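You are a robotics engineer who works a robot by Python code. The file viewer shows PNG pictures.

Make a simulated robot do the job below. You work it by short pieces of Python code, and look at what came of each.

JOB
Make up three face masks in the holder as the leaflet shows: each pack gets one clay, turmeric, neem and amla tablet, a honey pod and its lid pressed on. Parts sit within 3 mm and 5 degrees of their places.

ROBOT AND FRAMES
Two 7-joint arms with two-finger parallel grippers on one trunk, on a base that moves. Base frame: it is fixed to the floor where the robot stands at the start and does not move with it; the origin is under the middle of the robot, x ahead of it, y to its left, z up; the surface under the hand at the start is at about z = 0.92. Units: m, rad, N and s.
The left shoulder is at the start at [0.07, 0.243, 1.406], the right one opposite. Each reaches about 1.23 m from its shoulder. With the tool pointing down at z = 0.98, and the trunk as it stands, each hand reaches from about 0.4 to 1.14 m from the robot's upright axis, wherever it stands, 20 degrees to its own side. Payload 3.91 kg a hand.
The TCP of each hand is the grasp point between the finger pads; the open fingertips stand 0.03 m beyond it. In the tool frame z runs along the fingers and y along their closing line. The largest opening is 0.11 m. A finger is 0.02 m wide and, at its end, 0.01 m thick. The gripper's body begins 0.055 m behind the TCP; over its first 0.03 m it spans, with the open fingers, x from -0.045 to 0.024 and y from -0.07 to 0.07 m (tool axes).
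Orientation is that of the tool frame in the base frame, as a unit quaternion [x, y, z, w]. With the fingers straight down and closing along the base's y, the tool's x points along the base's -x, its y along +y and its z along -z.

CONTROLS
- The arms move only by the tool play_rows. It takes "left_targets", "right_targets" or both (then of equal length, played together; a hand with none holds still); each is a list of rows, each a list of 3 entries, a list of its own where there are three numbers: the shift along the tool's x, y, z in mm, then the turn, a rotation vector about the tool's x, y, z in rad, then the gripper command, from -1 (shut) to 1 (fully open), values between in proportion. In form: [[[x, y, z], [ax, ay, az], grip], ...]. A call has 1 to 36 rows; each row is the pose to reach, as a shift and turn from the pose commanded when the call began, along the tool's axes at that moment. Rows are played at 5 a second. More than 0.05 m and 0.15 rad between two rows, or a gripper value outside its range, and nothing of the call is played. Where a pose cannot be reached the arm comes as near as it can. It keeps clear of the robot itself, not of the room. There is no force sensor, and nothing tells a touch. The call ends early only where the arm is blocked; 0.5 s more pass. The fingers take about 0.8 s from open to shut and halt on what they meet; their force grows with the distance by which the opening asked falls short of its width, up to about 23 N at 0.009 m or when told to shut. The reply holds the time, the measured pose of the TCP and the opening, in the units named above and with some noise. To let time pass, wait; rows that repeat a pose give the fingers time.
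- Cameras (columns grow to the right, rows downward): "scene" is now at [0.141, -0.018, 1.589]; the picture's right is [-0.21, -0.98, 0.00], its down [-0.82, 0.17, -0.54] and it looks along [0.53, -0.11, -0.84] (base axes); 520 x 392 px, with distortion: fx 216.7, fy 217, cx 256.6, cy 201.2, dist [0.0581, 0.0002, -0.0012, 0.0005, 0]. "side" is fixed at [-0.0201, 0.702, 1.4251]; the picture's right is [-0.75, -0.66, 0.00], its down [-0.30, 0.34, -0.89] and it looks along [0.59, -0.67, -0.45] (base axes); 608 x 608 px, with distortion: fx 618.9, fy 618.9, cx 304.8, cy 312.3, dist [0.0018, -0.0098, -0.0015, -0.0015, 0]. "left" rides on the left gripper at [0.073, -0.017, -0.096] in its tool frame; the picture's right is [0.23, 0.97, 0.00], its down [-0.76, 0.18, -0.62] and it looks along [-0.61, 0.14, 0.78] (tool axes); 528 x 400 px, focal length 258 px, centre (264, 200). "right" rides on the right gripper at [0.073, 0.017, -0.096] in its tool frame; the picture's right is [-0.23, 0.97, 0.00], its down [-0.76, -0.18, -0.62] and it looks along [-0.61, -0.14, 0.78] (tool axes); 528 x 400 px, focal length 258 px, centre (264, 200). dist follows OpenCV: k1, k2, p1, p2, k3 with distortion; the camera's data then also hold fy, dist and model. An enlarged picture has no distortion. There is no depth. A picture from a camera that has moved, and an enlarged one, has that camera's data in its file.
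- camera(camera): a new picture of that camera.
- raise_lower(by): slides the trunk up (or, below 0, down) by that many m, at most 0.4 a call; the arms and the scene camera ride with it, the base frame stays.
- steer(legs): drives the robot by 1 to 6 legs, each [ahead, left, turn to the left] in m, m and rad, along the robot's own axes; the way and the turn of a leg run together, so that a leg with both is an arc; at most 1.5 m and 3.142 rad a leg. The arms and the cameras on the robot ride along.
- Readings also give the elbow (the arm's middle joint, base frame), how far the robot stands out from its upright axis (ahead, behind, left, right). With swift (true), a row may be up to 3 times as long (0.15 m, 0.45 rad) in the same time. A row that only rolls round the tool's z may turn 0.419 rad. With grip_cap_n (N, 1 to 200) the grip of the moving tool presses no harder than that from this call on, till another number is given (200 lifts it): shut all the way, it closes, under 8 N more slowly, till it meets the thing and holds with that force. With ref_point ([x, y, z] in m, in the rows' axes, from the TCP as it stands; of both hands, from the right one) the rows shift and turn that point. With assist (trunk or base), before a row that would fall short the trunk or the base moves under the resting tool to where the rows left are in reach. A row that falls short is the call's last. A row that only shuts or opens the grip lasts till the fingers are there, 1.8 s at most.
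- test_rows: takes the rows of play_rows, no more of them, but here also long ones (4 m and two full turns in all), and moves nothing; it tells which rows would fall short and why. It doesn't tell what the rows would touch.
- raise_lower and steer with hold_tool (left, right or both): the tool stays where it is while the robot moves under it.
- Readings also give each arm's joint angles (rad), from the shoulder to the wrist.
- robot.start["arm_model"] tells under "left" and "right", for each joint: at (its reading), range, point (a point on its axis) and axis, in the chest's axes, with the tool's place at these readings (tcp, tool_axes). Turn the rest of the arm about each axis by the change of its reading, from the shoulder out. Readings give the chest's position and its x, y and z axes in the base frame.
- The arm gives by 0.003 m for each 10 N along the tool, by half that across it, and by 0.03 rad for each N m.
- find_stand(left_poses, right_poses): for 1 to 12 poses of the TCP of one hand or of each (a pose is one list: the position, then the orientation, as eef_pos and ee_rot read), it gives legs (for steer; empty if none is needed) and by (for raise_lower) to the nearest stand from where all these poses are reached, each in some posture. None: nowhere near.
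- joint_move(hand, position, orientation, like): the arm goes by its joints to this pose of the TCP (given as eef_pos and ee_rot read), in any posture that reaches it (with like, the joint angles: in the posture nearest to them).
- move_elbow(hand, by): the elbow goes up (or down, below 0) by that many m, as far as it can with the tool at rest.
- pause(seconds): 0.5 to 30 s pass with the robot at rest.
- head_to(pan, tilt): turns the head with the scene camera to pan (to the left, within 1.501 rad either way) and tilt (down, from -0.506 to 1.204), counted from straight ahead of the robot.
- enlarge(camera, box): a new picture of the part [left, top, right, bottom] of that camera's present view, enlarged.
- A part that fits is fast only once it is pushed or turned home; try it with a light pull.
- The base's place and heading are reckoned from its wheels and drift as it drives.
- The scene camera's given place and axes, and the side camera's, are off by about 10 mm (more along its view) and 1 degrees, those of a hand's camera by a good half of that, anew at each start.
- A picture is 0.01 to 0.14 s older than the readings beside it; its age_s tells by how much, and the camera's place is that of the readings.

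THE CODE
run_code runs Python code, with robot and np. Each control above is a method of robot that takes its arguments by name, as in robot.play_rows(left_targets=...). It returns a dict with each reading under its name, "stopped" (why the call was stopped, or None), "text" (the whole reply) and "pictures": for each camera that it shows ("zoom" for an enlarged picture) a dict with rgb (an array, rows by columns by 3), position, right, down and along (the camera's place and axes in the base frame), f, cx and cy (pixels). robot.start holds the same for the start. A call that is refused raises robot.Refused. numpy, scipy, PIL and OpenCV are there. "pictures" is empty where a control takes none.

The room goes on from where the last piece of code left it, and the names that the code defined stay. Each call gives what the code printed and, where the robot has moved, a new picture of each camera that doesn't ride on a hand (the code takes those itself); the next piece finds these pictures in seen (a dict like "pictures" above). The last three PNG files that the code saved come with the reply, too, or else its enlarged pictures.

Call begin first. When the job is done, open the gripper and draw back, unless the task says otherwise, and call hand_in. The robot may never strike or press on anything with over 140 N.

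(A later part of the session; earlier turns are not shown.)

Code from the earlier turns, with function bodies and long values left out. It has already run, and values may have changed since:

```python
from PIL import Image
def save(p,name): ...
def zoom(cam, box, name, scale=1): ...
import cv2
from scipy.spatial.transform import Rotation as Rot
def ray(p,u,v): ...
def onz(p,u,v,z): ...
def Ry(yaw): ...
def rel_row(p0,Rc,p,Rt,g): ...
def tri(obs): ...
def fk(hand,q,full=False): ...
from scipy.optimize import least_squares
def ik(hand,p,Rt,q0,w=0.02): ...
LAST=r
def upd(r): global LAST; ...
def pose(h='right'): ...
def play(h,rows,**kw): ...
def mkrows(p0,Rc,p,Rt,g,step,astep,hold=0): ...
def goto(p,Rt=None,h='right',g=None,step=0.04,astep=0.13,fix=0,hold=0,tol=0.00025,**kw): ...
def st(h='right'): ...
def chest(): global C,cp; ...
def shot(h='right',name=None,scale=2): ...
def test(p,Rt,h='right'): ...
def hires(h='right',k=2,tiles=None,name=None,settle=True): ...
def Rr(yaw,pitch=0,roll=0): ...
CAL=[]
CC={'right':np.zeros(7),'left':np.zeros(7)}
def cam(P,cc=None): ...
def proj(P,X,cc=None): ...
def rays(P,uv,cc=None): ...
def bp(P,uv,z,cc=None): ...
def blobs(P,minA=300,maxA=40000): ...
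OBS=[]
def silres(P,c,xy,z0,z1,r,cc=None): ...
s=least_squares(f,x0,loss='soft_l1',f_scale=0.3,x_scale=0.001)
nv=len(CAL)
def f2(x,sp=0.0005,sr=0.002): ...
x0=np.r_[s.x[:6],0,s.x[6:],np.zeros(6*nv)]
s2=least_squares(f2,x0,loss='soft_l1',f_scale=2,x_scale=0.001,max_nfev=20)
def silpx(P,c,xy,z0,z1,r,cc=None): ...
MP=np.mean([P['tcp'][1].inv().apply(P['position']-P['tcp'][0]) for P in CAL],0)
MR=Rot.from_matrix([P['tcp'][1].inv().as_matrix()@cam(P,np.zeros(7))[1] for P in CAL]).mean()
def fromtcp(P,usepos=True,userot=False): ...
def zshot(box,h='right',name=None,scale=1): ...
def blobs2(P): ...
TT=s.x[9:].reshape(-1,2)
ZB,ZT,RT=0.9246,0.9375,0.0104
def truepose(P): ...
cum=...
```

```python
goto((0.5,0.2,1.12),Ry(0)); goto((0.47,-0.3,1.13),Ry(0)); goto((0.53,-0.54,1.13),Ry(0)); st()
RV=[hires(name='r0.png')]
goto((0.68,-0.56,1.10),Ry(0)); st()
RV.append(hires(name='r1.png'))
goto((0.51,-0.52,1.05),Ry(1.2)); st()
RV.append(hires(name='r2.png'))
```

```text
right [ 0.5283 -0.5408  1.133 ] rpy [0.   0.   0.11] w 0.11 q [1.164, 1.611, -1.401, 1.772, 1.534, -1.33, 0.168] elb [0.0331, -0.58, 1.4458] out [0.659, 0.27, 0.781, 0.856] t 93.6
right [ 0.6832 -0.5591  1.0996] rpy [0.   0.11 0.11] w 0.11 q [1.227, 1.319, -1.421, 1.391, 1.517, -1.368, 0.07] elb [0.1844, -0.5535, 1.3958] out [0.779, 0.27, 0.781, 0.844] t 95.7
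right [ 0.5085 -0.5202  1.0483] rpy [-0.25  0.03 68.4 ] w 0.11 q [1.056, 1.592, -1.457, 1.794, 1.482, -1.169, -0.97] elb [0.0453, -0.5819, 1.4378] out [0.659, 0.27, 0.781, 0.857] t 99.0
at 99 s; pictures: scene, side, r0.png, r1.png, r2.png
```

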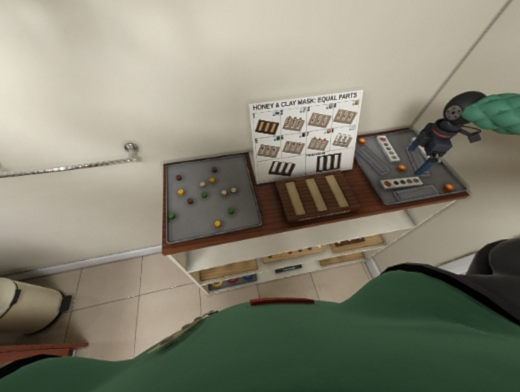

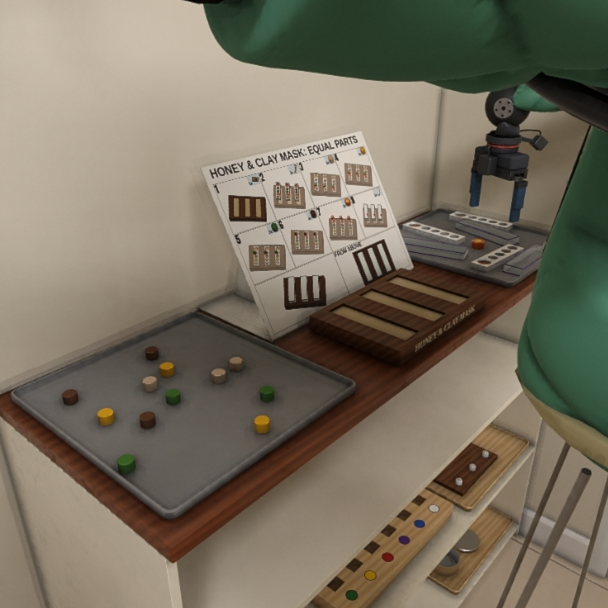

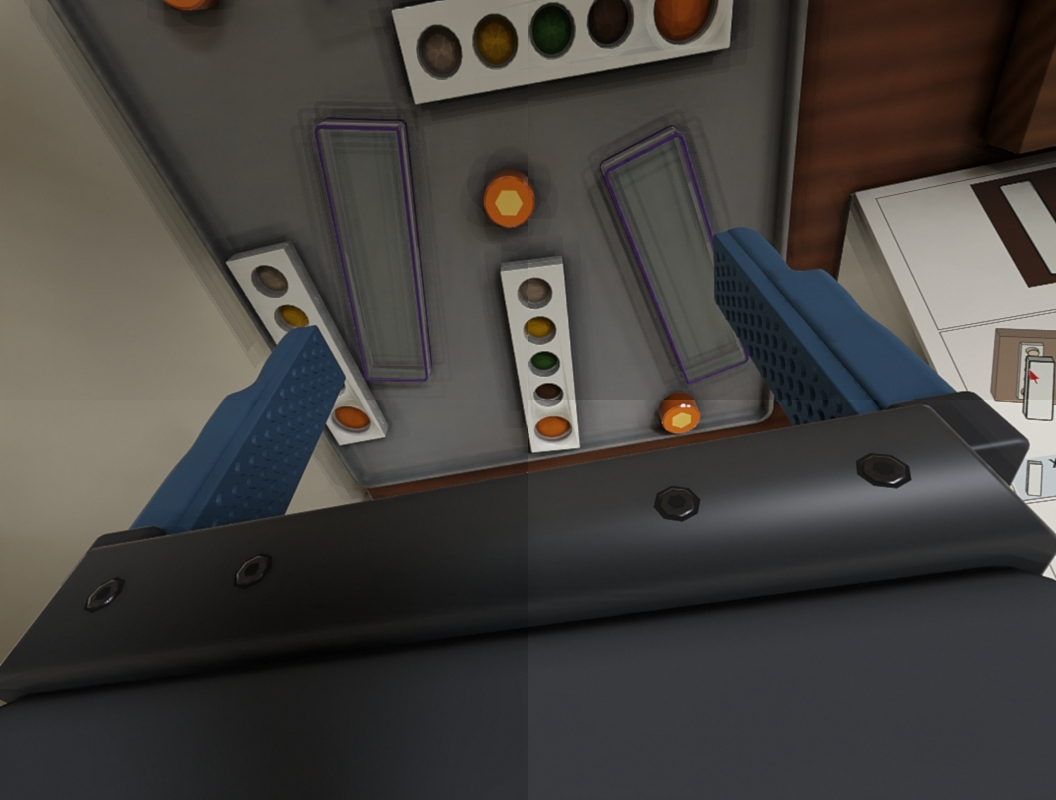

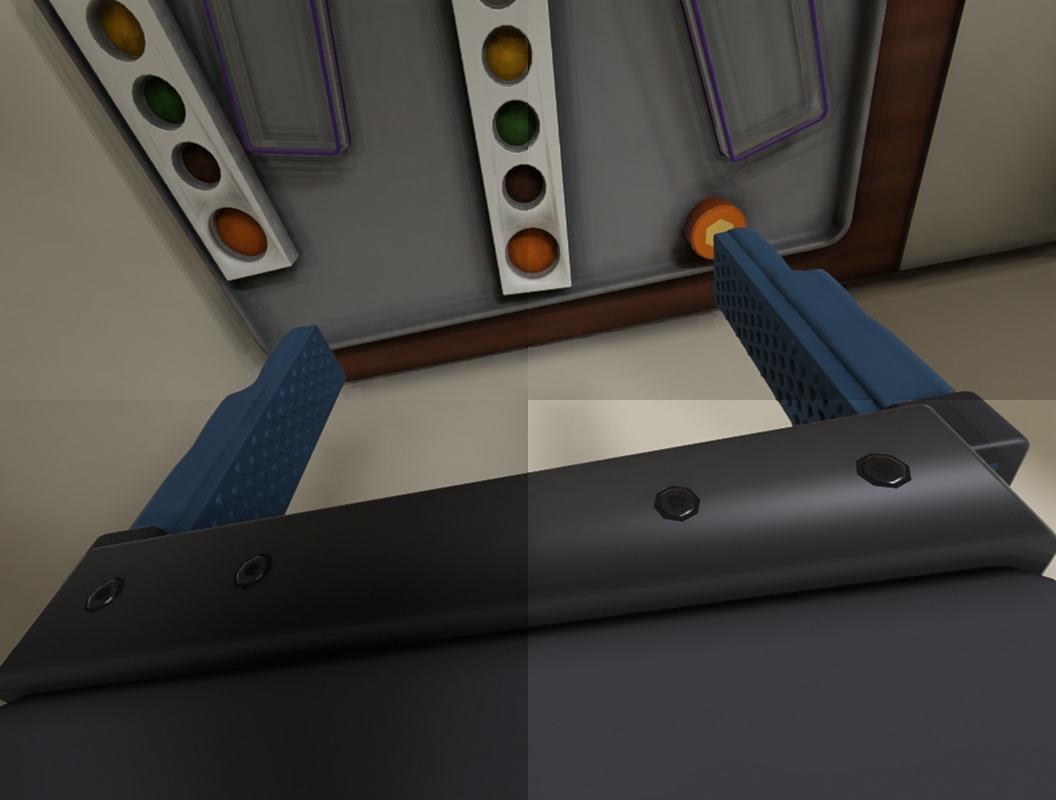

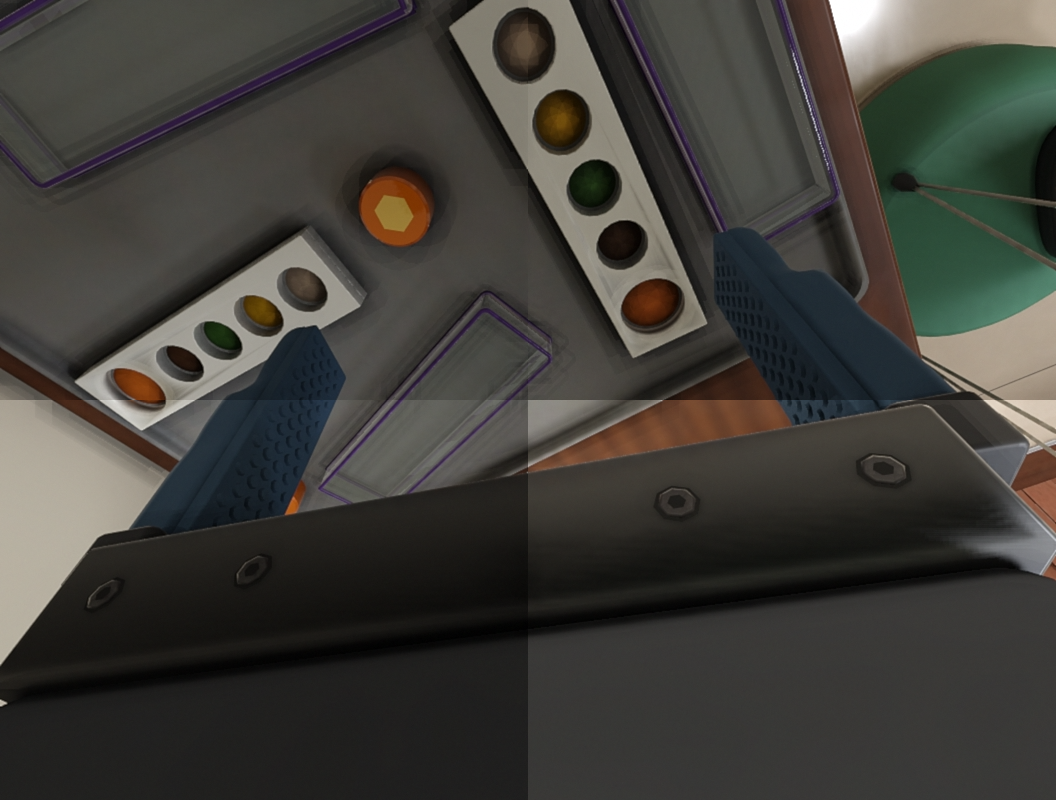

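```python
def avgpose(P):
    if 'tcp' not in P or P.get('avg'): return P
    Q=dict(P); p,Rc=P['tcp']; Rm=Rot.from_matrix(cam(P,np.zeros(7))[1])
    Ra=Rot.from_matrix([Rm.as_matrix(),(Rc*MR).as_matrix()]).mean(weights=[0.6,0.4])
    M=Ra.as_matrix(); Q.update(right=M[:,0],down=M[:,1],along=M[:,2],avg=True)
    Q['position']=0.6*np.array(P['position'])+0.4*(p+(Ra*MR.inv()).apply(MP))
    return Q
def tri2(obs):
    A=np.zeros((3,3)); b=np.zeros(3)
    for P,uv in obs:
        o,d=rays(P,uv); d=d[0]/np.linalg.norm(d[0]); M=np.eye(3)-np.outer(d,d); A+=M; b+=M@o
    X=np.linalg.solve(A,b)
    return X.round(4),[np.round(np.linalg.norm(proj(P,X)[0]-uv),1) for P,uv in obs]
RV=[avgpose(P) for P in RV]
print(tri2([(RV[0],(415,104)),(RV[2],(449,29))]))
print(tri2([(RV[0],(731,47)),(RV[2],(633,357))]))
print(tri2([(RV[0],(532,452)),(RV[1],(502,294)),(RV[2],(75,381))]))
print(tri2([(RV[0],(579,447)),(RV[1],(571,287)),(RV[2],(141,431))]))
print('honey top',tri2([(RV[0],(509,202)),(RV[2],(394,213))]))
print('lid',tri2([(RV[0],(689,382)),(RV[1],(733,160)),(RV[2],(320,487))]))
print('lid',tri2([(RV[0],(429,379)),(RV[1],(346,152)),(RV[2],(42,187))]))
def ortho(P,cx,cy,z,hx,hy,res=0.0004,yaw=0,grid=0.01,name=None):
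    # image up = +x(yaw), image left = +y
    nx,ny=int(2*hx/res),int(2*hy/res)
    a=hx-(np.arange(nx)+.5)*res; b=hy-(np.arange(ny)+.5)*res
    A,B=np.meshgrid(a,b,indexing='ij'); c,s_=np.cos(yaw),np.sin(yaw)
    X=np.c_[(cx+c*A-s_*B).ravel(),(cy+s_*A+c*B).ravel(),np.full(A.size,z)]
    uv=proj(P,X).astype(np.float32)
    im=cv2.remap(P['rgb'],uv[:,0].reshape(nx,ny),uv[:,1].reshape(nx,ny),cv2.INTER_CUBIC)
    if grid:
        for v in np.arange(-np.floor(hx/grid),np.floor(hx/grid)+1)*grid:
            i=int(round((hx-v)/res-.5)); cv2.line(im,(0,i),(14 if round(v/grid)%5==0 else 7,i),(0,255,255),1)
            if round(v/grid)%5==0: cv2.putText(im,'%.0f'%((v+(cx if yaw==0 else 0))*1000),(16,i+4),0,0.4,(0,255,255),1)
        for v in np.arange(-np.floor(hy/grid),np.floor(hy/grid)+1)*grid:
            i=int(round((hy-v)/res-.5)); cv2.line(im,(i,0),(i,14 if round(v/grid)%5==0 else 7),(0,255,255),1)
            if round(v/grid)%5==0: cv2.putText(im,'%.0f'%((v+(cy if yaw==0 else 0))*1000),(i-14,26),0,0.4,(0,255,255),1)
    if name: Image.fromarray(im).save(name)
    return im
im=ortho(RV[0],0.6,-0.55,0.938,0.2,0.2,name='a.png')
im=ortho(RV[2],0.6,-0.55,0.938,0.2,0.2,name='b.png')
```

```text
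(array([ 0.491 , -0.5833,  0.9366]), [np.float64(0.4), np.float64(0.5)])
(array([ 0.5031, -0.4273,  0.9335]), [np.float64(0.1), np.float64(0.1)])
(array([ 0.7403, -0.5804,  0.9382]), [np.float64(1.1), np.float64(1.1), np.float64(0.7)])
(array([ 0.7445, -0.5427,  0.9384]), [np.float64(0.6), np.float64(0.3), np.float64(0.7)])
honey top (array([ 0.5486, -0.5493,  0.9378]), [np.float64(0.8), np.float64(1.1)])
lid (array([ 0.6969, -0.4571,  0.9414]), [np.float64(1.5), np.float64(1.3), np.float64(1.1)])
lid (array([ 0.6529, -0.6342,  0.9393]), [np.float64(0.3), np.float64(3.0), np.float64(5.5)])
at 99 s; pictures: a.png, b.png
```

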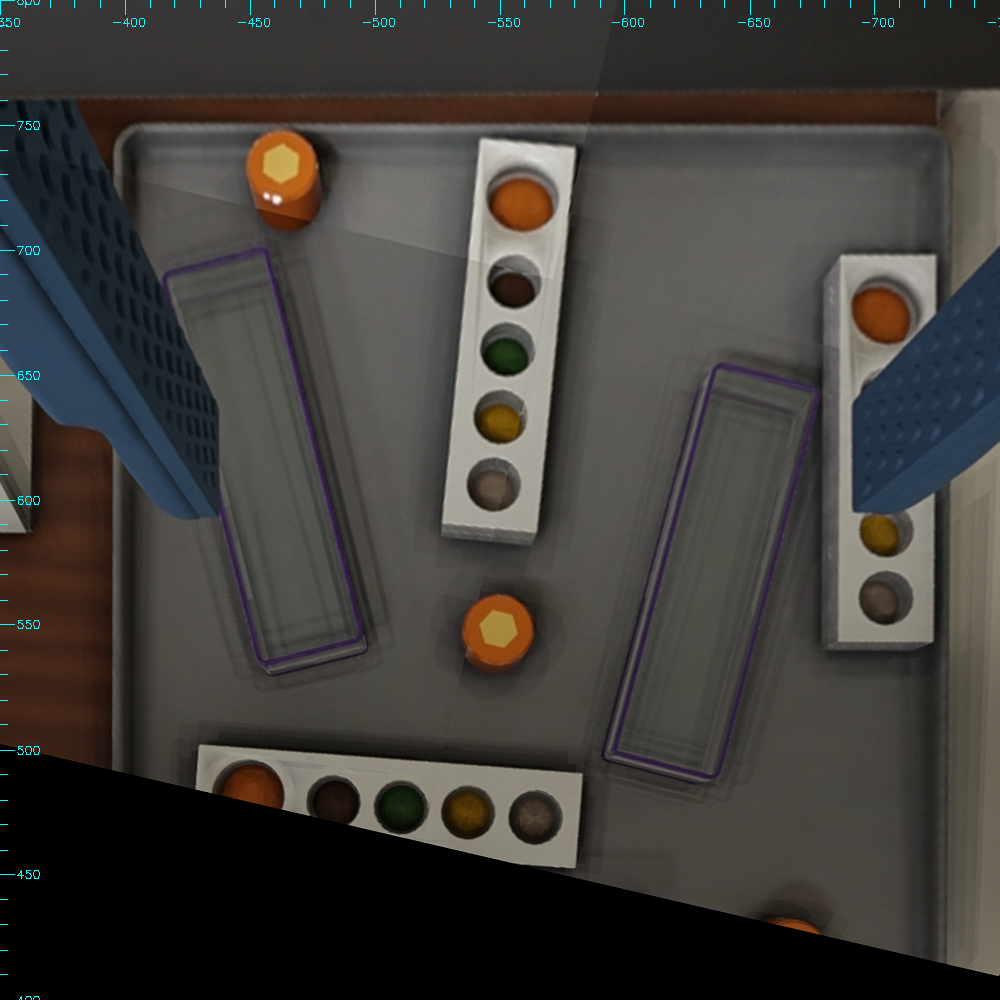

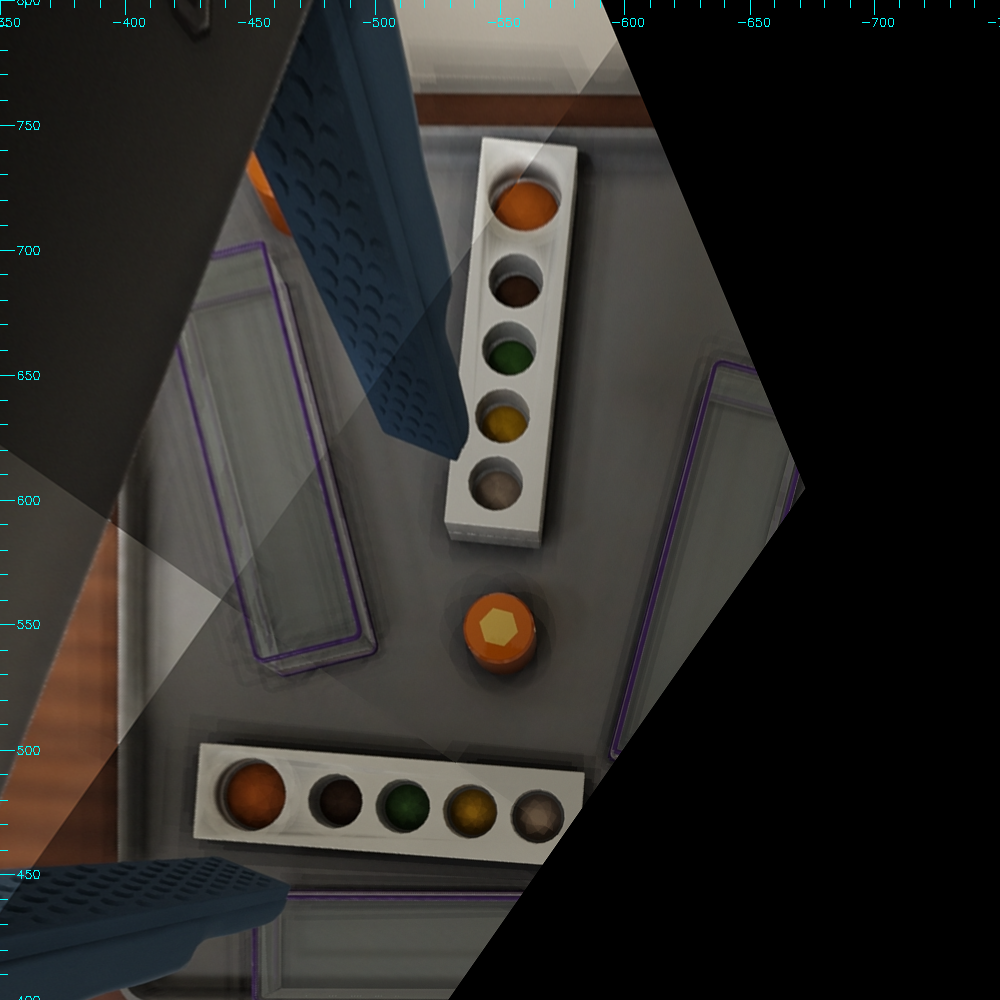

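```python
goto((0.55,-0.6,1.12),Ry(0)); goto((0.55,-0.62,1.10),Ry(-0.9)); st()
RV.append(avgpose(hires(name='r3.png')))
goto((0.45,-0.60,1.10),Ry(-0.3)); st()
RV.append(avgpose(hires(name='r4.png')))
im=ortho(RV[1],0.7,-0.62,0.92,0.15,0.2,name='a.png')
```

```text
right [ 0.5501 -0.6194  1.1004] rpy [ -0.    -0.26 -51.7 ] w 0.11 q [1.033, 1.56, -1.314, 1.56, 1.562, -1.281, 0.906] elb [0.0594, -0.5794, 1.4345] out [0.661, 0.27, 0.781, 0.883] t 104.6
right [ 0.4503 -0.6004  1.0998] rpy [ -0.15   0.21 -17.49] w 0.11 q [0.998, 1.737, -1.375, 1.77, 1.585, -1.189, 0.347] elb [-0.0209, -0.5808, 1.4807] out [0.659, 0.27, 0.78, 0.876] t 106.9
at 107 s; pictures: scene, side, r3.png, r4.png, a.png
```

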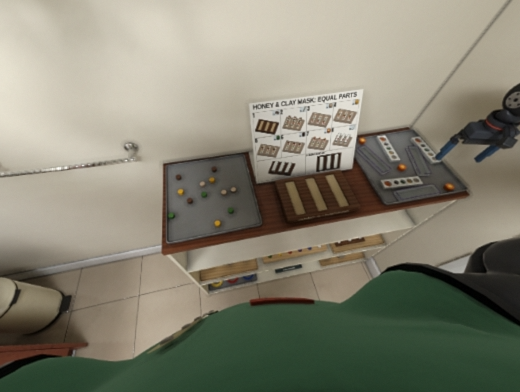

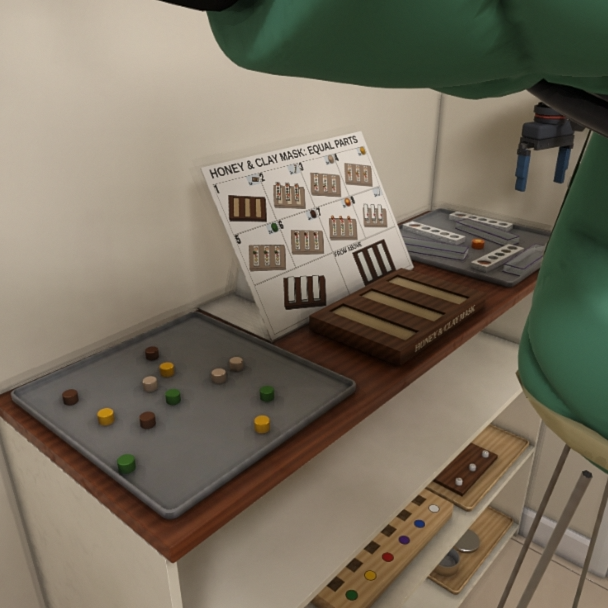

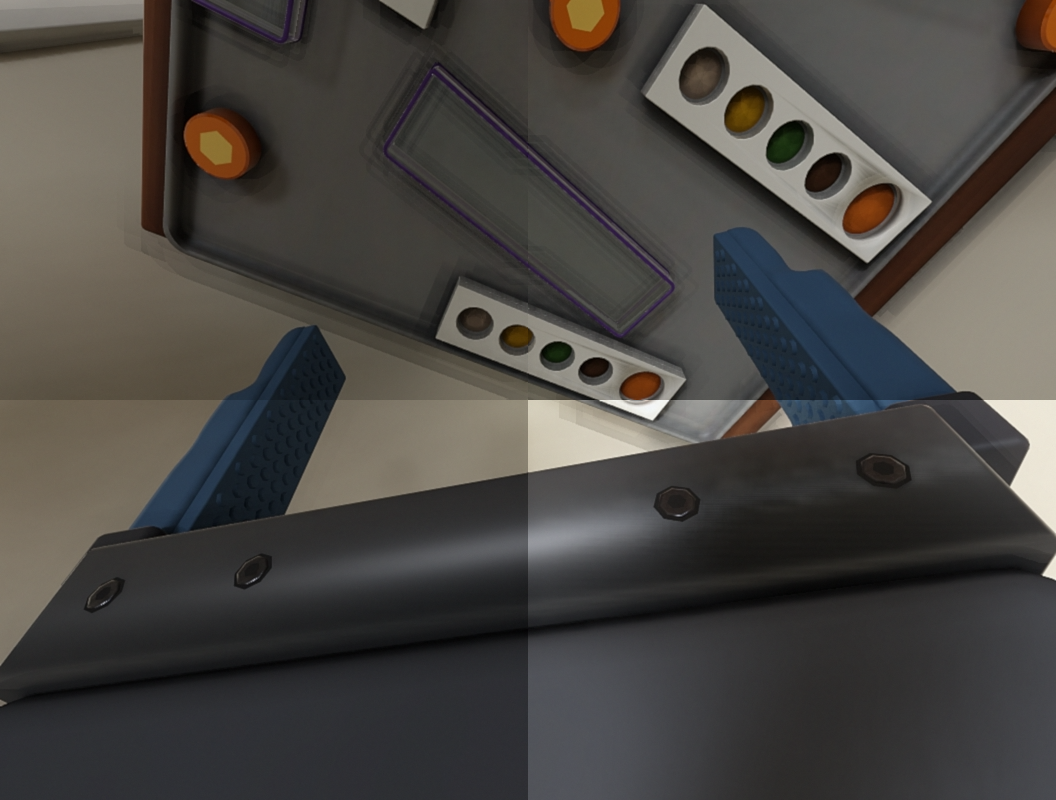

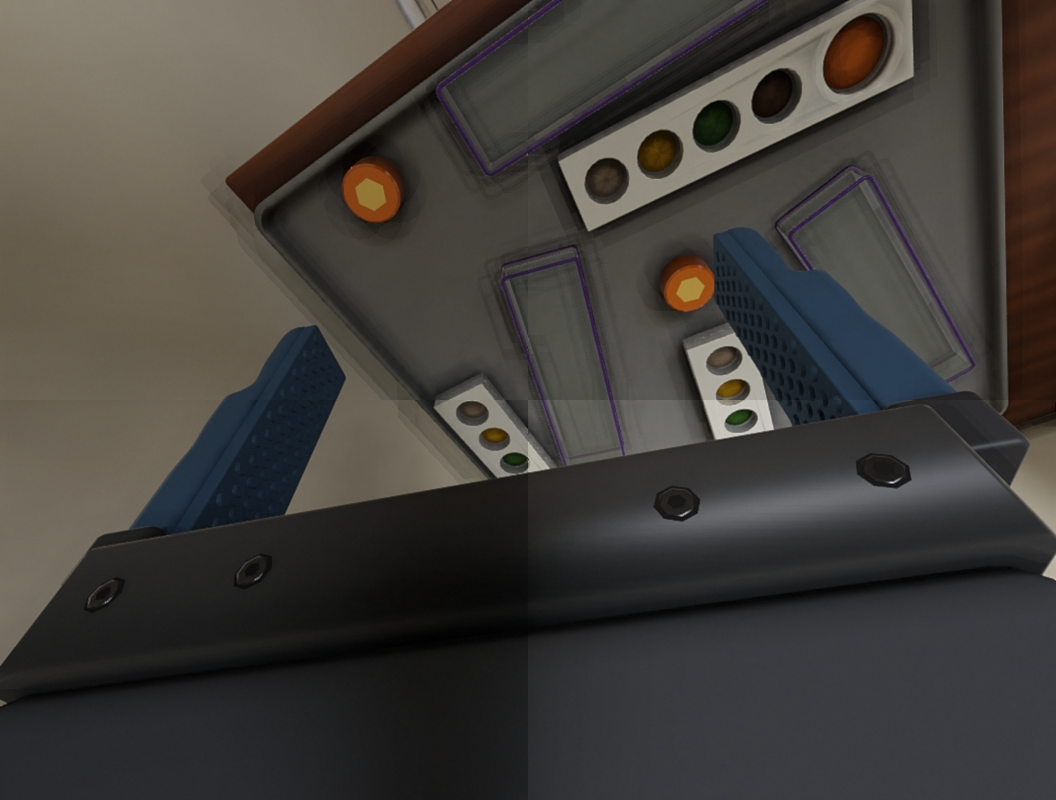

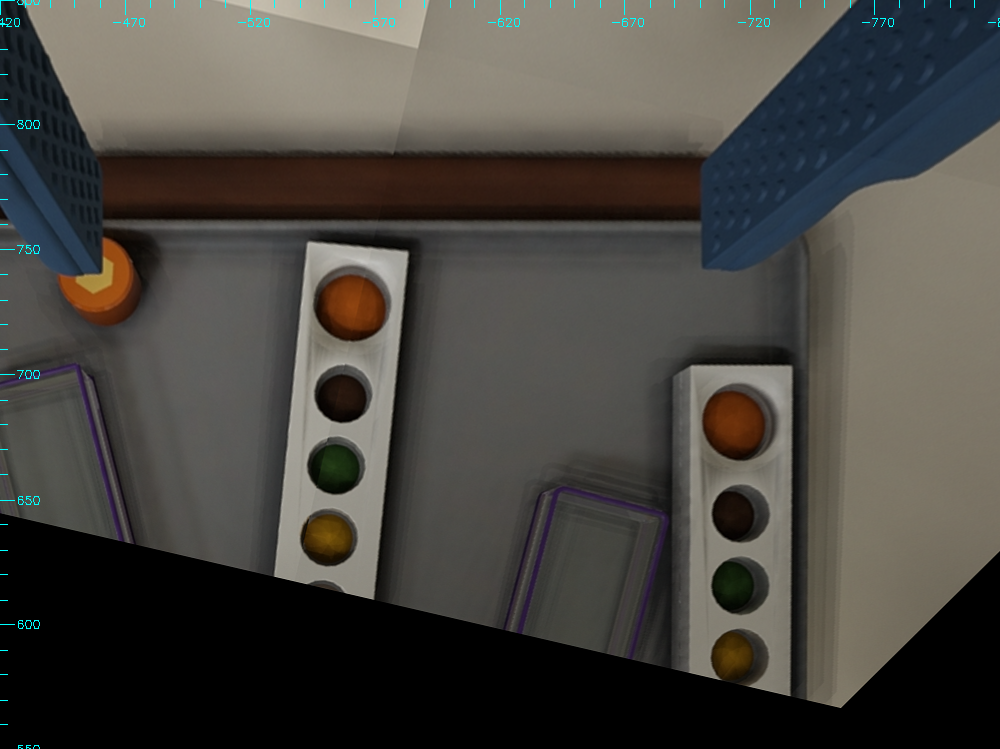

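```python
WV=[]
for pp,Rt in [((0.52,-0.62,1.12),Rr(-0.2,-0.6)),((0.66,-0.52,1.12),Rr(-0.9,-0.6))]:
    t=test(pp,Rt); print(t)
    if 'every' in t:
        goto(pp,Rt); st(); WV.append(avgpose(hires(name='w%d.png'%len(WV))))
```

```text
every row is in reach
right [ 0.5199 -0.6209  1.1212] rpy [  0.17 -34.6  -11.35] w 0.11 q [1.005, 1.789, -1.442, 1.82, 1.332, -0.55, 0.408] elb [-0.0461, -0.5756, 1.4925] out [0.66, 0.27, 0.78, 0.893] t 109.2
every row is in reach
right [ 0.6585 -0.5175  1.1176] rpy [ -0.03 -34.23 -51.46] w 0.11 q [1.077, 1.438, -1.349, 1.794, 0.826, -1.19, 1.464] elb [0.119, -0.5708, 1.4056] out [0.775, 0.27, 0.782, 0.854] t 111.6
at 112 s; pictures: scene, side, w0.png, w1.png
```

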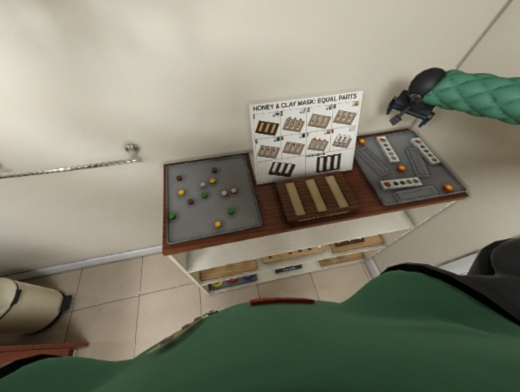

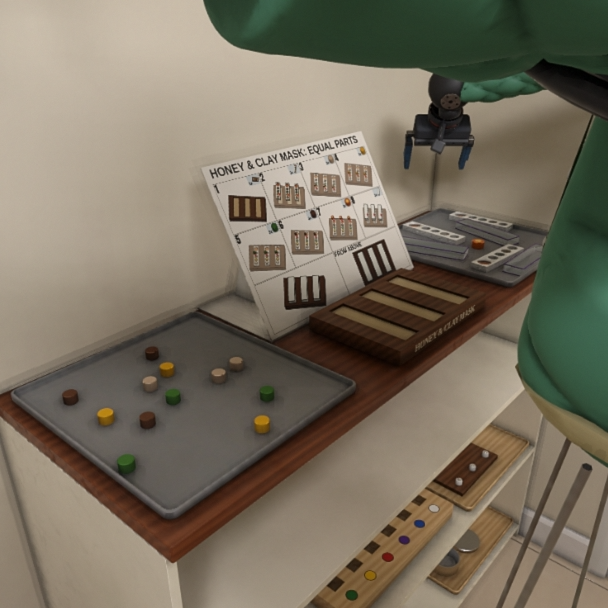

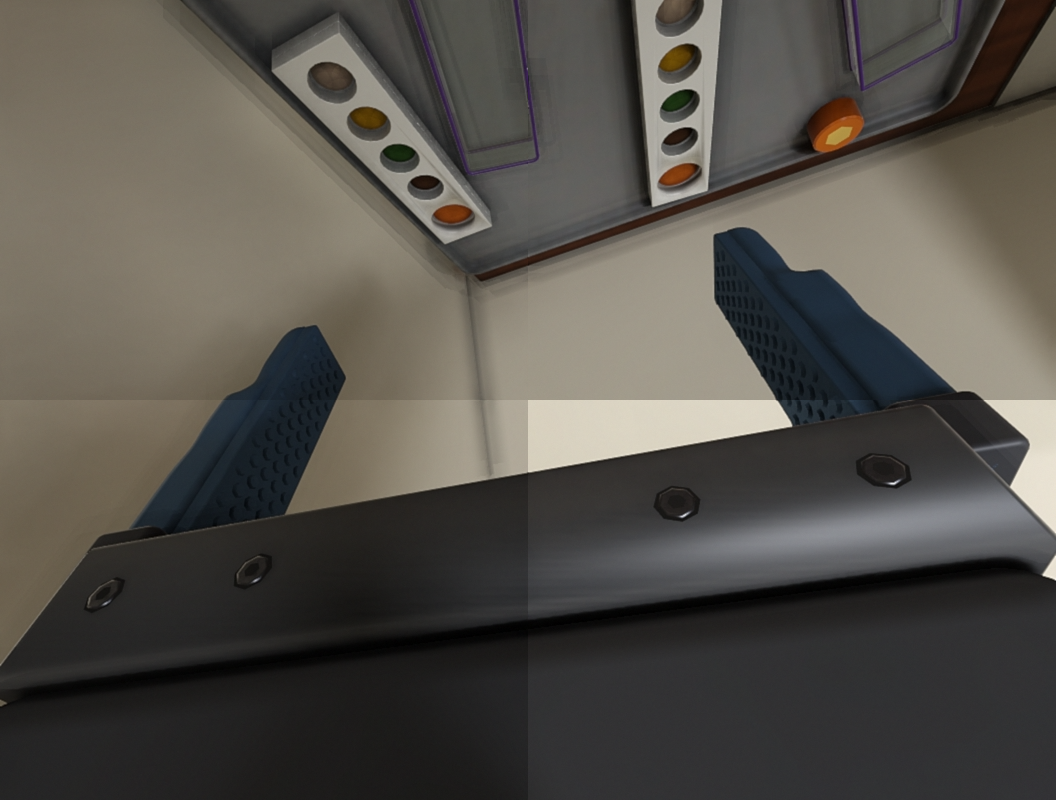

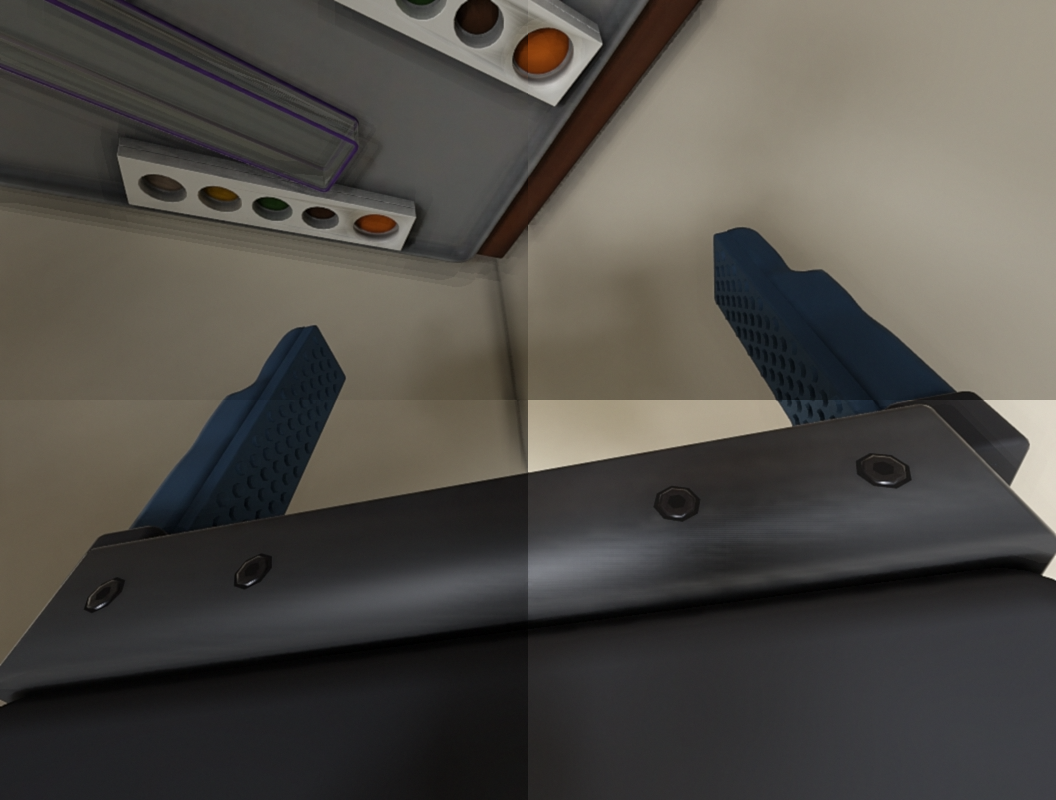

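```python
for a,b in [((469,290),(499,275)),((480,380),(513,370)),((491,470),(524,450))]:
    o1,d1=rays(WV[0],a); o2,d2=rays(WV[1],b); d1=d1[0]; d2=d2[0]
    t=np.linalg.solve(np.c_[d1[:2],-d2[:2]],(o2-o1)[:2]); print('corner',(o1+d1*t[0]).round(4))
print('shelf corner',tri2([(WV[0],(482,282)),(WV[1],(502,258))]))
print('shelf near corner',tri2([(RV[3],(141,229)),(RV[4],(226,181))]))
print('packB',tri2([(WV[0],(444,243)),(WV[1],(402,250)),(RV[3],(655,420)),(RV[1],(229,281))]))
print('packB',tri2([(WV[0],(272,72)),(WV[1],(129,204)),(RV[3],(435,339))]))
print('honey3',tri2([(RV[3],(215,148)),(RV[4],(370,194))]))
print('honey1',tri2([(RV[0],(681,420)),(WV[0],(839,136))]))
goto((0.58,-0.55,1.12),Ry(0)); st()
```

```text
corner [ 0.7918 -0.7531  0.9212]
corner [ 0.7926 -0.7533  1.0088]
corner [ 0.7923 -0.753   1.0876]
shelf corner (array([ 0.7883, -0.7376,  0.9188]), [np.float64(1.2), np.float64(1.3)])
shelf near corner (array([ 0.378 , -0.734 ,  0.9205]), [np.float64(1.6), np.float64(1.7)])
packB (array([ 0.7001, -0.7249,  0.9358]), [np.float64(2.0), np.float64(0.4), np.float64(3.5), np.float64(1.9)])
packB (array([ 0.5441, -0.7236,  0.9374]), [np.float64(1.3), np.float64(2.0), np.float64(0.9)])
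honey3 (array([ 0.419 , -0.6652,  0.9414]), [np.float64(0.4), np.float64(0.3)])
honey1 (array([ 0.734 , -0.4632,  0.9392]), [np.float64(0.7), np.float64(1.1)])
right [ 0.5816 -0.5524  1.1223] rpy [ 0.11 -0.11 -0.23] w 0.11 q [1.08, 1.513, -1.306, 1.642, 1.525, -1.339, 0.134] elb [0.0814, -0.5789, 1.4285] out [0.679, 0.27, 0.781, 0.855] t 114.6
at 115 s; pictures: scene, side
```

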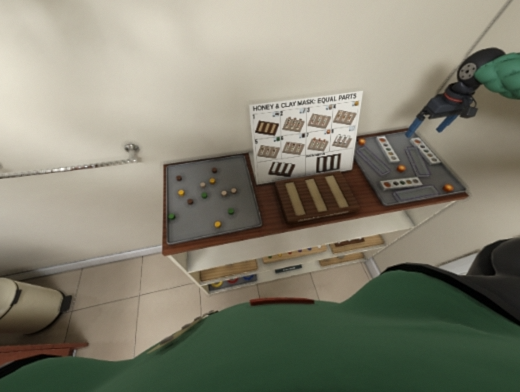

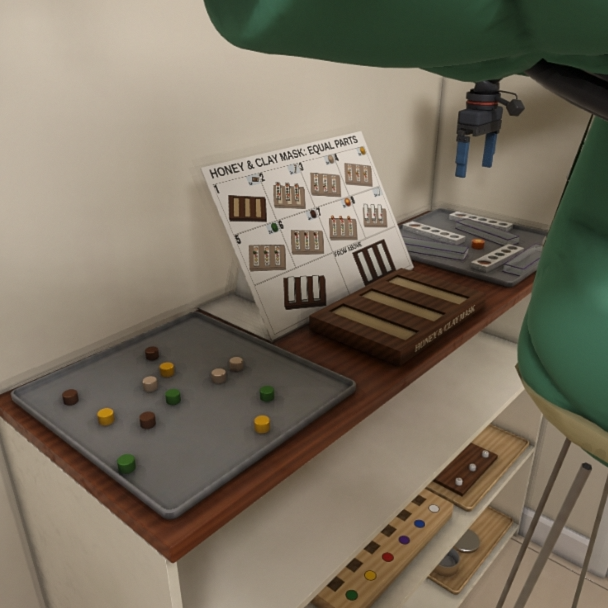

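```python
goto((0.5,-0.35,1.12),Ry(0)); 
HV=[]
for pp,Rt in [((0.48,-0.15,1.10),Rr(0)),((0.50,-0.10,1.07),Rr(-0.9)),((0.50,-0.19,1.07),Rr(1.0)),((0.46,-0.14,1.04),Rr(0))]:
    goto(pp,Rt); st(); HV.append(avgpose(hires(name='h%d.png'%len(HV))))
```

```text
right [ 0.4807 -0.1485  1.1004] rpy [ 0.11 -0.    0.34] w 0.11 q [0.988, 1.288, -1.297, 2.307, 1.255, -1.461, 1.011] elb [0.1796, -0.5513, 1.3578] out [0.66, 0.27, 0.783, 0.838] t 118.9
right [ 0.5007 -0.0988  1.0719] rpy [  0.1    0.05 -51.85] w 0.11 q [0.93, 1.159, -1.267, 2.264, 1.189, -1.501, 1.983] elb [0.2261, -0.52, 1.3107] out [0.659, 0.27, 0.784, 0.81] t 121.9
right [ 0.5008 -0.1903  1.0711] rpy [-0.05 -0.1  57.23] w 0.11 q [1.019, 1.326, -1.372, 2.225, 1.25, -1.381, -0.082] elb [0.1641, -0.5557, 1.3701] out [0.659, 0.27, 0.783, 0.845] t 126.8
right [ 0.4594 -0.1398  1.0395] rpy [-0.    0.23 -0.11] w 0.11 q [0.906, 1.269, -1.356, 2.297, 1.141, -1.386, 1.051] elb [0.1788, -0.545, 1.3394] out [0.659, 0.27, 0.783, 0.834] t 129.6
at 130 s; pictures: scene, side, h1.png, h2.png, h3.png
```

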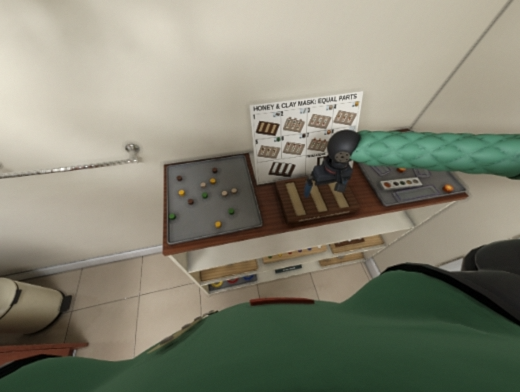

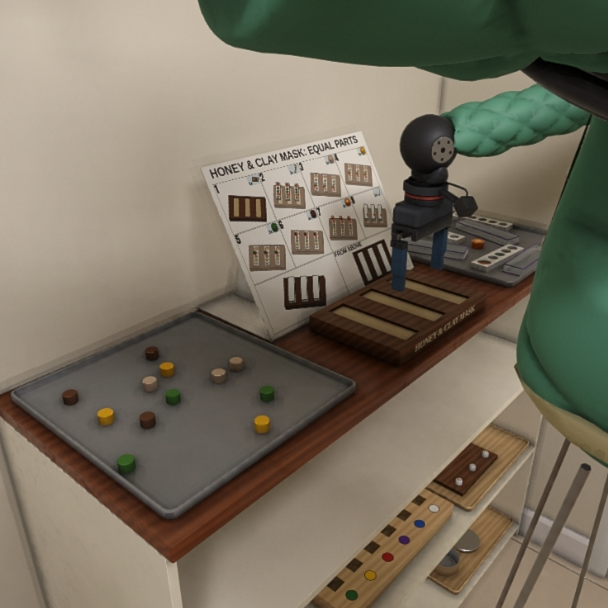

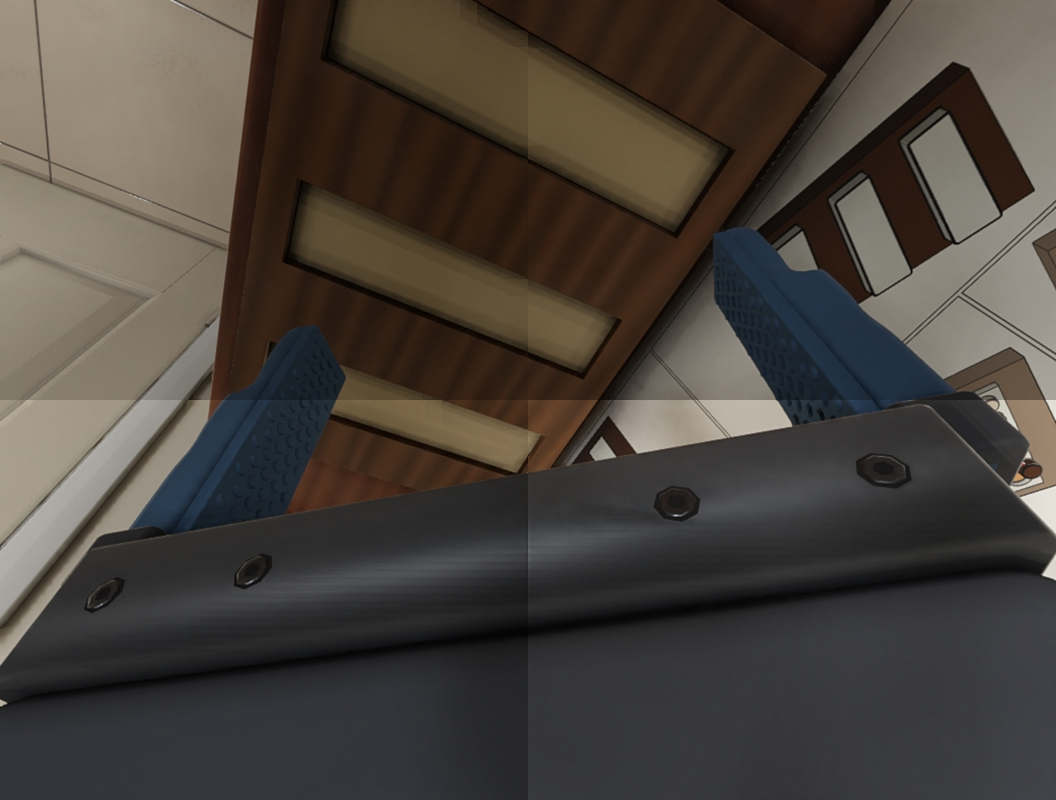

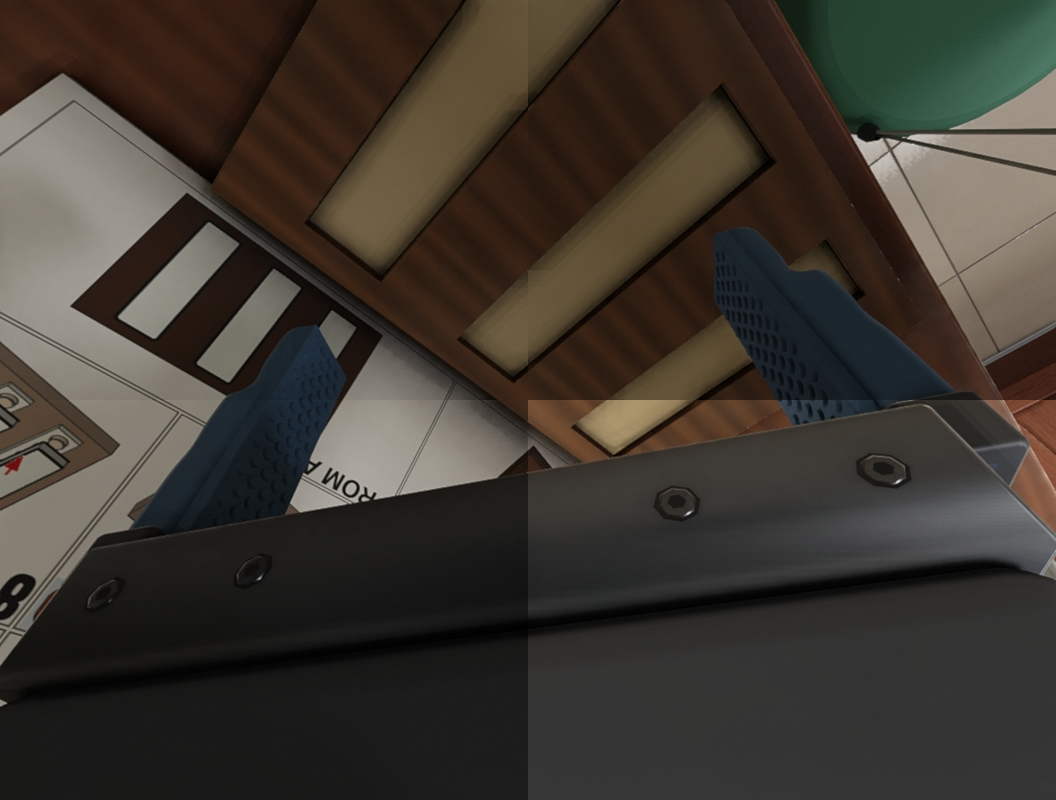

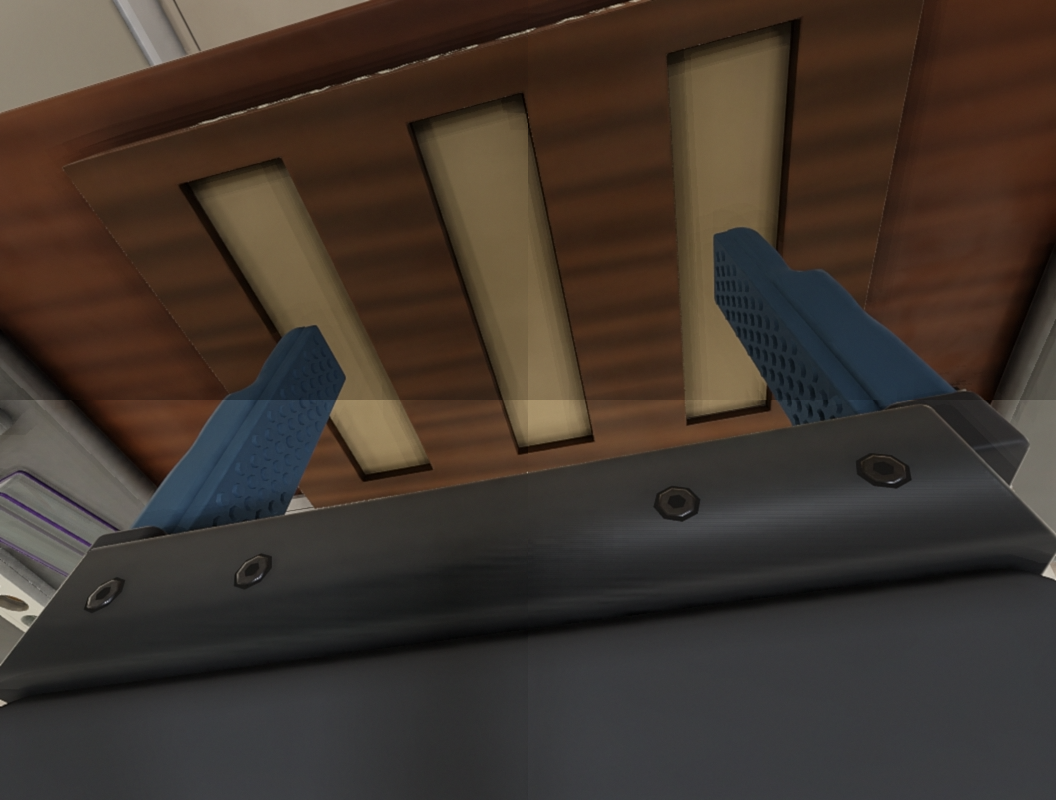

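```python
print(tri2([(HV[3],(517,454)),(HV[1],(585,378)),(HV[2],(457,339))]))
print(tri2([(HV[3],(594,441)),(HV[1],(622,319)),(HV[2],(514,382))]))
print(tri2([(HV[3],(407,123)),(HV[1],(283,262)),(HV[2],(723,84))]))
print(tri2([(HV[3],(524,92)),(HV[1],(301,180)),(HV[2],(776,162))]))
print(tri2([(HV[3],(360,480)),(HV[2],(306,223))]))
print(tri2([(HV[3],(771,410)),(HV[1],(734,150))]))
print('floor',tri2([(HV[3],(522,446)),(HV[1],(580,372))]))
from scipy.ndimage import map_coordinates
def gripmask(P):
    # True where picture is hidden by gripper or tile seam
    im=cv2.GaussianBlur(P['rgb'].astype(np.float32),(0,0),1.0); H,W=im.shape[:2]
    blue=((im[...,2]>im[...,0]*1.3+4)&(im[...,1]>im[...,0]*1.15)).astype(np.uint8)
    blue=cv2.morphologyEx(blue,cv2.MORPH_OPEN,np.ones((3,3),np.uint8))
    k=P['f']/516.78; n=int(9*k)|1
    m=cv2.dilate(blue,np.ones((n,n),np.uint8))>0
    v,u=np.mgrid[:H,:W]; u2=(u-P['cx'])/k+527.5; v2=(v-P['cy'])/k+399.5
    m|=v2>545-0.1705*(u2-95)-6
    m|=P['rgb'].sum(2)==0
    if W>528:
        for s_ in range(528,W,528): m[:,s_-3:s_+3]=True
        for s_ in range(400,H,400): m[s_-3:s_+3,:]=True
    return m
def prep(P):
    if '_L' not in P:
        P['_L']=np.log(cv2.GaussianBlur(P['rgb'].astype(np.float32),(0,0),0.7)+12); P['_m']=gripmask(P)
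        P['_I']=cv2.GaussianBlur(P['rgb'].astype(np.float32),(0,0),0.7)
    return P
def edges(P,X,N,rng,mode='abs',thr=0.03,first=False):
    """X model points, N in-plane normals (pointing to the 'clean' side). rng in m. returns uv, ok"""
    prep(P); uv=proj(P,X); 
    Tn=np.cross(N,[0,0,1.]); t2=proj(P,X+Tn*1e-4)-uv; t2/=np.linalg.norm(t2,axis=1)[:,None]
    n2=np.c_[-t2[:,1],t2[:,0]]; dn=((proj(P,X+N*1e-4)-uv)*n2).sum(1)/1e-4
    n2*=np.sign(dn)[:,None]; sc=np.abs(dn)
    R=max(3,int(np.ceil(rng*np.median(sc)))); ss=np.arange(-R-1,R+1.01,0.25)
    H,W=P['rgb'].shape[:2]; prof=0; profI=0; bad=0
    for a in (-1.5,0,1.5):
        U=uv[:,None,:]+n2[:,None,:]*ss[None,:,None]+t2[:,None,:]*a
        prof=prof+np.stack([map_coordinates(P['_L'][...,c],[U[...,1],U[...,0]],order=1,mode='nearest') for c in range(3)],-1)/3
        profI=profI+np.stack([map_coordinates(P['_I'][...,c],[U[...,1],U[...,0]],order=1,mode='nearest') for c in range(3)],-1)/3
        bad=bad|map_coordinates(P['_m'].astype(np.uint8),[U[...,1],U[...,0]],order=0,mode='constant',cval=1).any(1)
    def G(pr):
        g=(pr[:,8:]-pr[:,:-8])/2
        return np.linalg.norm(g,axis=2)/3**.5 if mode=='abs' else g.mean(2)*(1 if mode=='bright' else -1)
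    g=G(prof); gI=G(profI); s2=ss[4:-4]; out=np.zeros(len(X)); ok=~bad.astype(bool)
    for i in range(len(X)):
        if not ok[i]: continue
        gi=g[i]; mx=gi.max()
        if mx<thr: ok[i]=False; continue
        j=gi.argmax()
        if first:
            pk=[k for k in range(1,len(gi)-1) if gi[k]>=gi[k-1] and gi[k]>=gi[k+1] and gi[k]>max(thr,first*mx)]
            if pk: j=pk[-1]
        a,b=max(0,j-4),min(len(gi),j+5); j=a+gI[i,a:b].argmax()
        if j<2 or j>len(gi)-3: ok[i]=False; continue
        a,b=max(0,j-3),min(len(gi),j+4); w=np.maximum(gI[i,a:b]-0.7*gI[i,j],0)
        if w.sum()<=0: ok[i]=False; continue
        out[i]=(w*s2[a:b]).sum()/w.sum()
    return uv+n2*out[:,None],n2,ok
def rectpts(L,W,n=(24,8),m=0.002):
    a=np.linspace(-L/2+m,L/2-m,n[0]); b=np.linspace(-W/2+m,W/2-m,n[1]); o=np.ones
    X=np.r_[np.c_[a,o(n[0])*W/2],np.c_[a,-o(n[0])*W/2],np.c_[o(n[1])*L/2,b],np.c_[-o(n[1])*L/2,b]]
    N=np.r_[[[0,1]]*n[0],[[0,-1]]*n[0],[[1,0]]*n[1],[[-1,0]]*n[1]].astype(float)
    return np.c_[X,np.zeros(len(X))],np.c_[N,np.zeros(len(X))]
def circpts(r,n=32):
    a=(np.arange(n)+.5)*2*np.pi/n; N=np.c_[np.cos(a),np.sin(a),0*a]; return N*r,N
def place(X,N,q):
    Rm=Rot.from_euler('z',q[3])
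    if len(q)>4: Rm=Rm*Rot.from_rotvec([q[4],q[5],0])
    return Rm.apply(X)+q[:3],Rm.apply(N)
def holder_model(q,dims):
    L,W,pitch=dims; X,N=rectpts(L,W)
    X=np.concatenate([X+[0,k*pitch,0] for k in(1,0,-1)]); N=np.tile(N,(3,1))
    return place(X,N,q)
def draw(P,pts,name=None,box=None,scale=1,cols=((0,255,0),(255,0,0),(0,255,255),(255,0,255)),gain=1.0):
    im=np.clip(P['rgb'].astype(np.float32)*gain,0,255).astype(np.uint8)
    x0=y0=0
    if box is not None: x0,y0,x1,y1=[int(v) for v in box]; x0=max(x0,0); y0=max(y0,0); im=im[y0:y1,x0:x1]
    im=cv2.resize(im,None,fx=scale,fy=scale,interpolation=cv2.INTER_CUBIC)
    for k,uv in enumerate(pts):
        for u,v in uv:
            if abs(u)<1e4 and abs(v)<1e4: cv2.circle(im,(int(((u-x0+.5)*scale-.5)*16),int(((v-y0+.5)*scale-.5)*16)),16,cols[k%len(cols)],-1,cv2.LINE_AA,4)
    if name: Image.fromarray(im).save(name)
    return im
```

```text
(array([ 0.5709, -0.1669,  0.9477]), [np.float64(1.9), np.float64(1.3), np.float64(0.9)])
(array([ 0.5702, -0.1271,  0.9483]), [np.float64(2.2), np.float64(1.8), np.float64(1.0)])
(array([ 0.4138, -0.1662,  0.9483]), [np.float64(0.2), np.float64(1.1), np.float64(1.6)])
(array([ 0.4142, -0.1265,  0.9475]), [np.float64(1.1), np.float64(0.6), np.float64(0.4)])
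(array([ 0.5673, -0.252 ,  0.9518]), [np.float64(0.5), np.float64(0.6)])
(array([ 0.5685, -0.0415,  0.9514]), [np.float64(0.9), np.float64(1.2)])
floor (array([ 0.566 , -0.1634,  0.9487]), [np.float64(0.3), np.float64(0.3)])
at 130 s; pictures: none, as the robot has not moved
```

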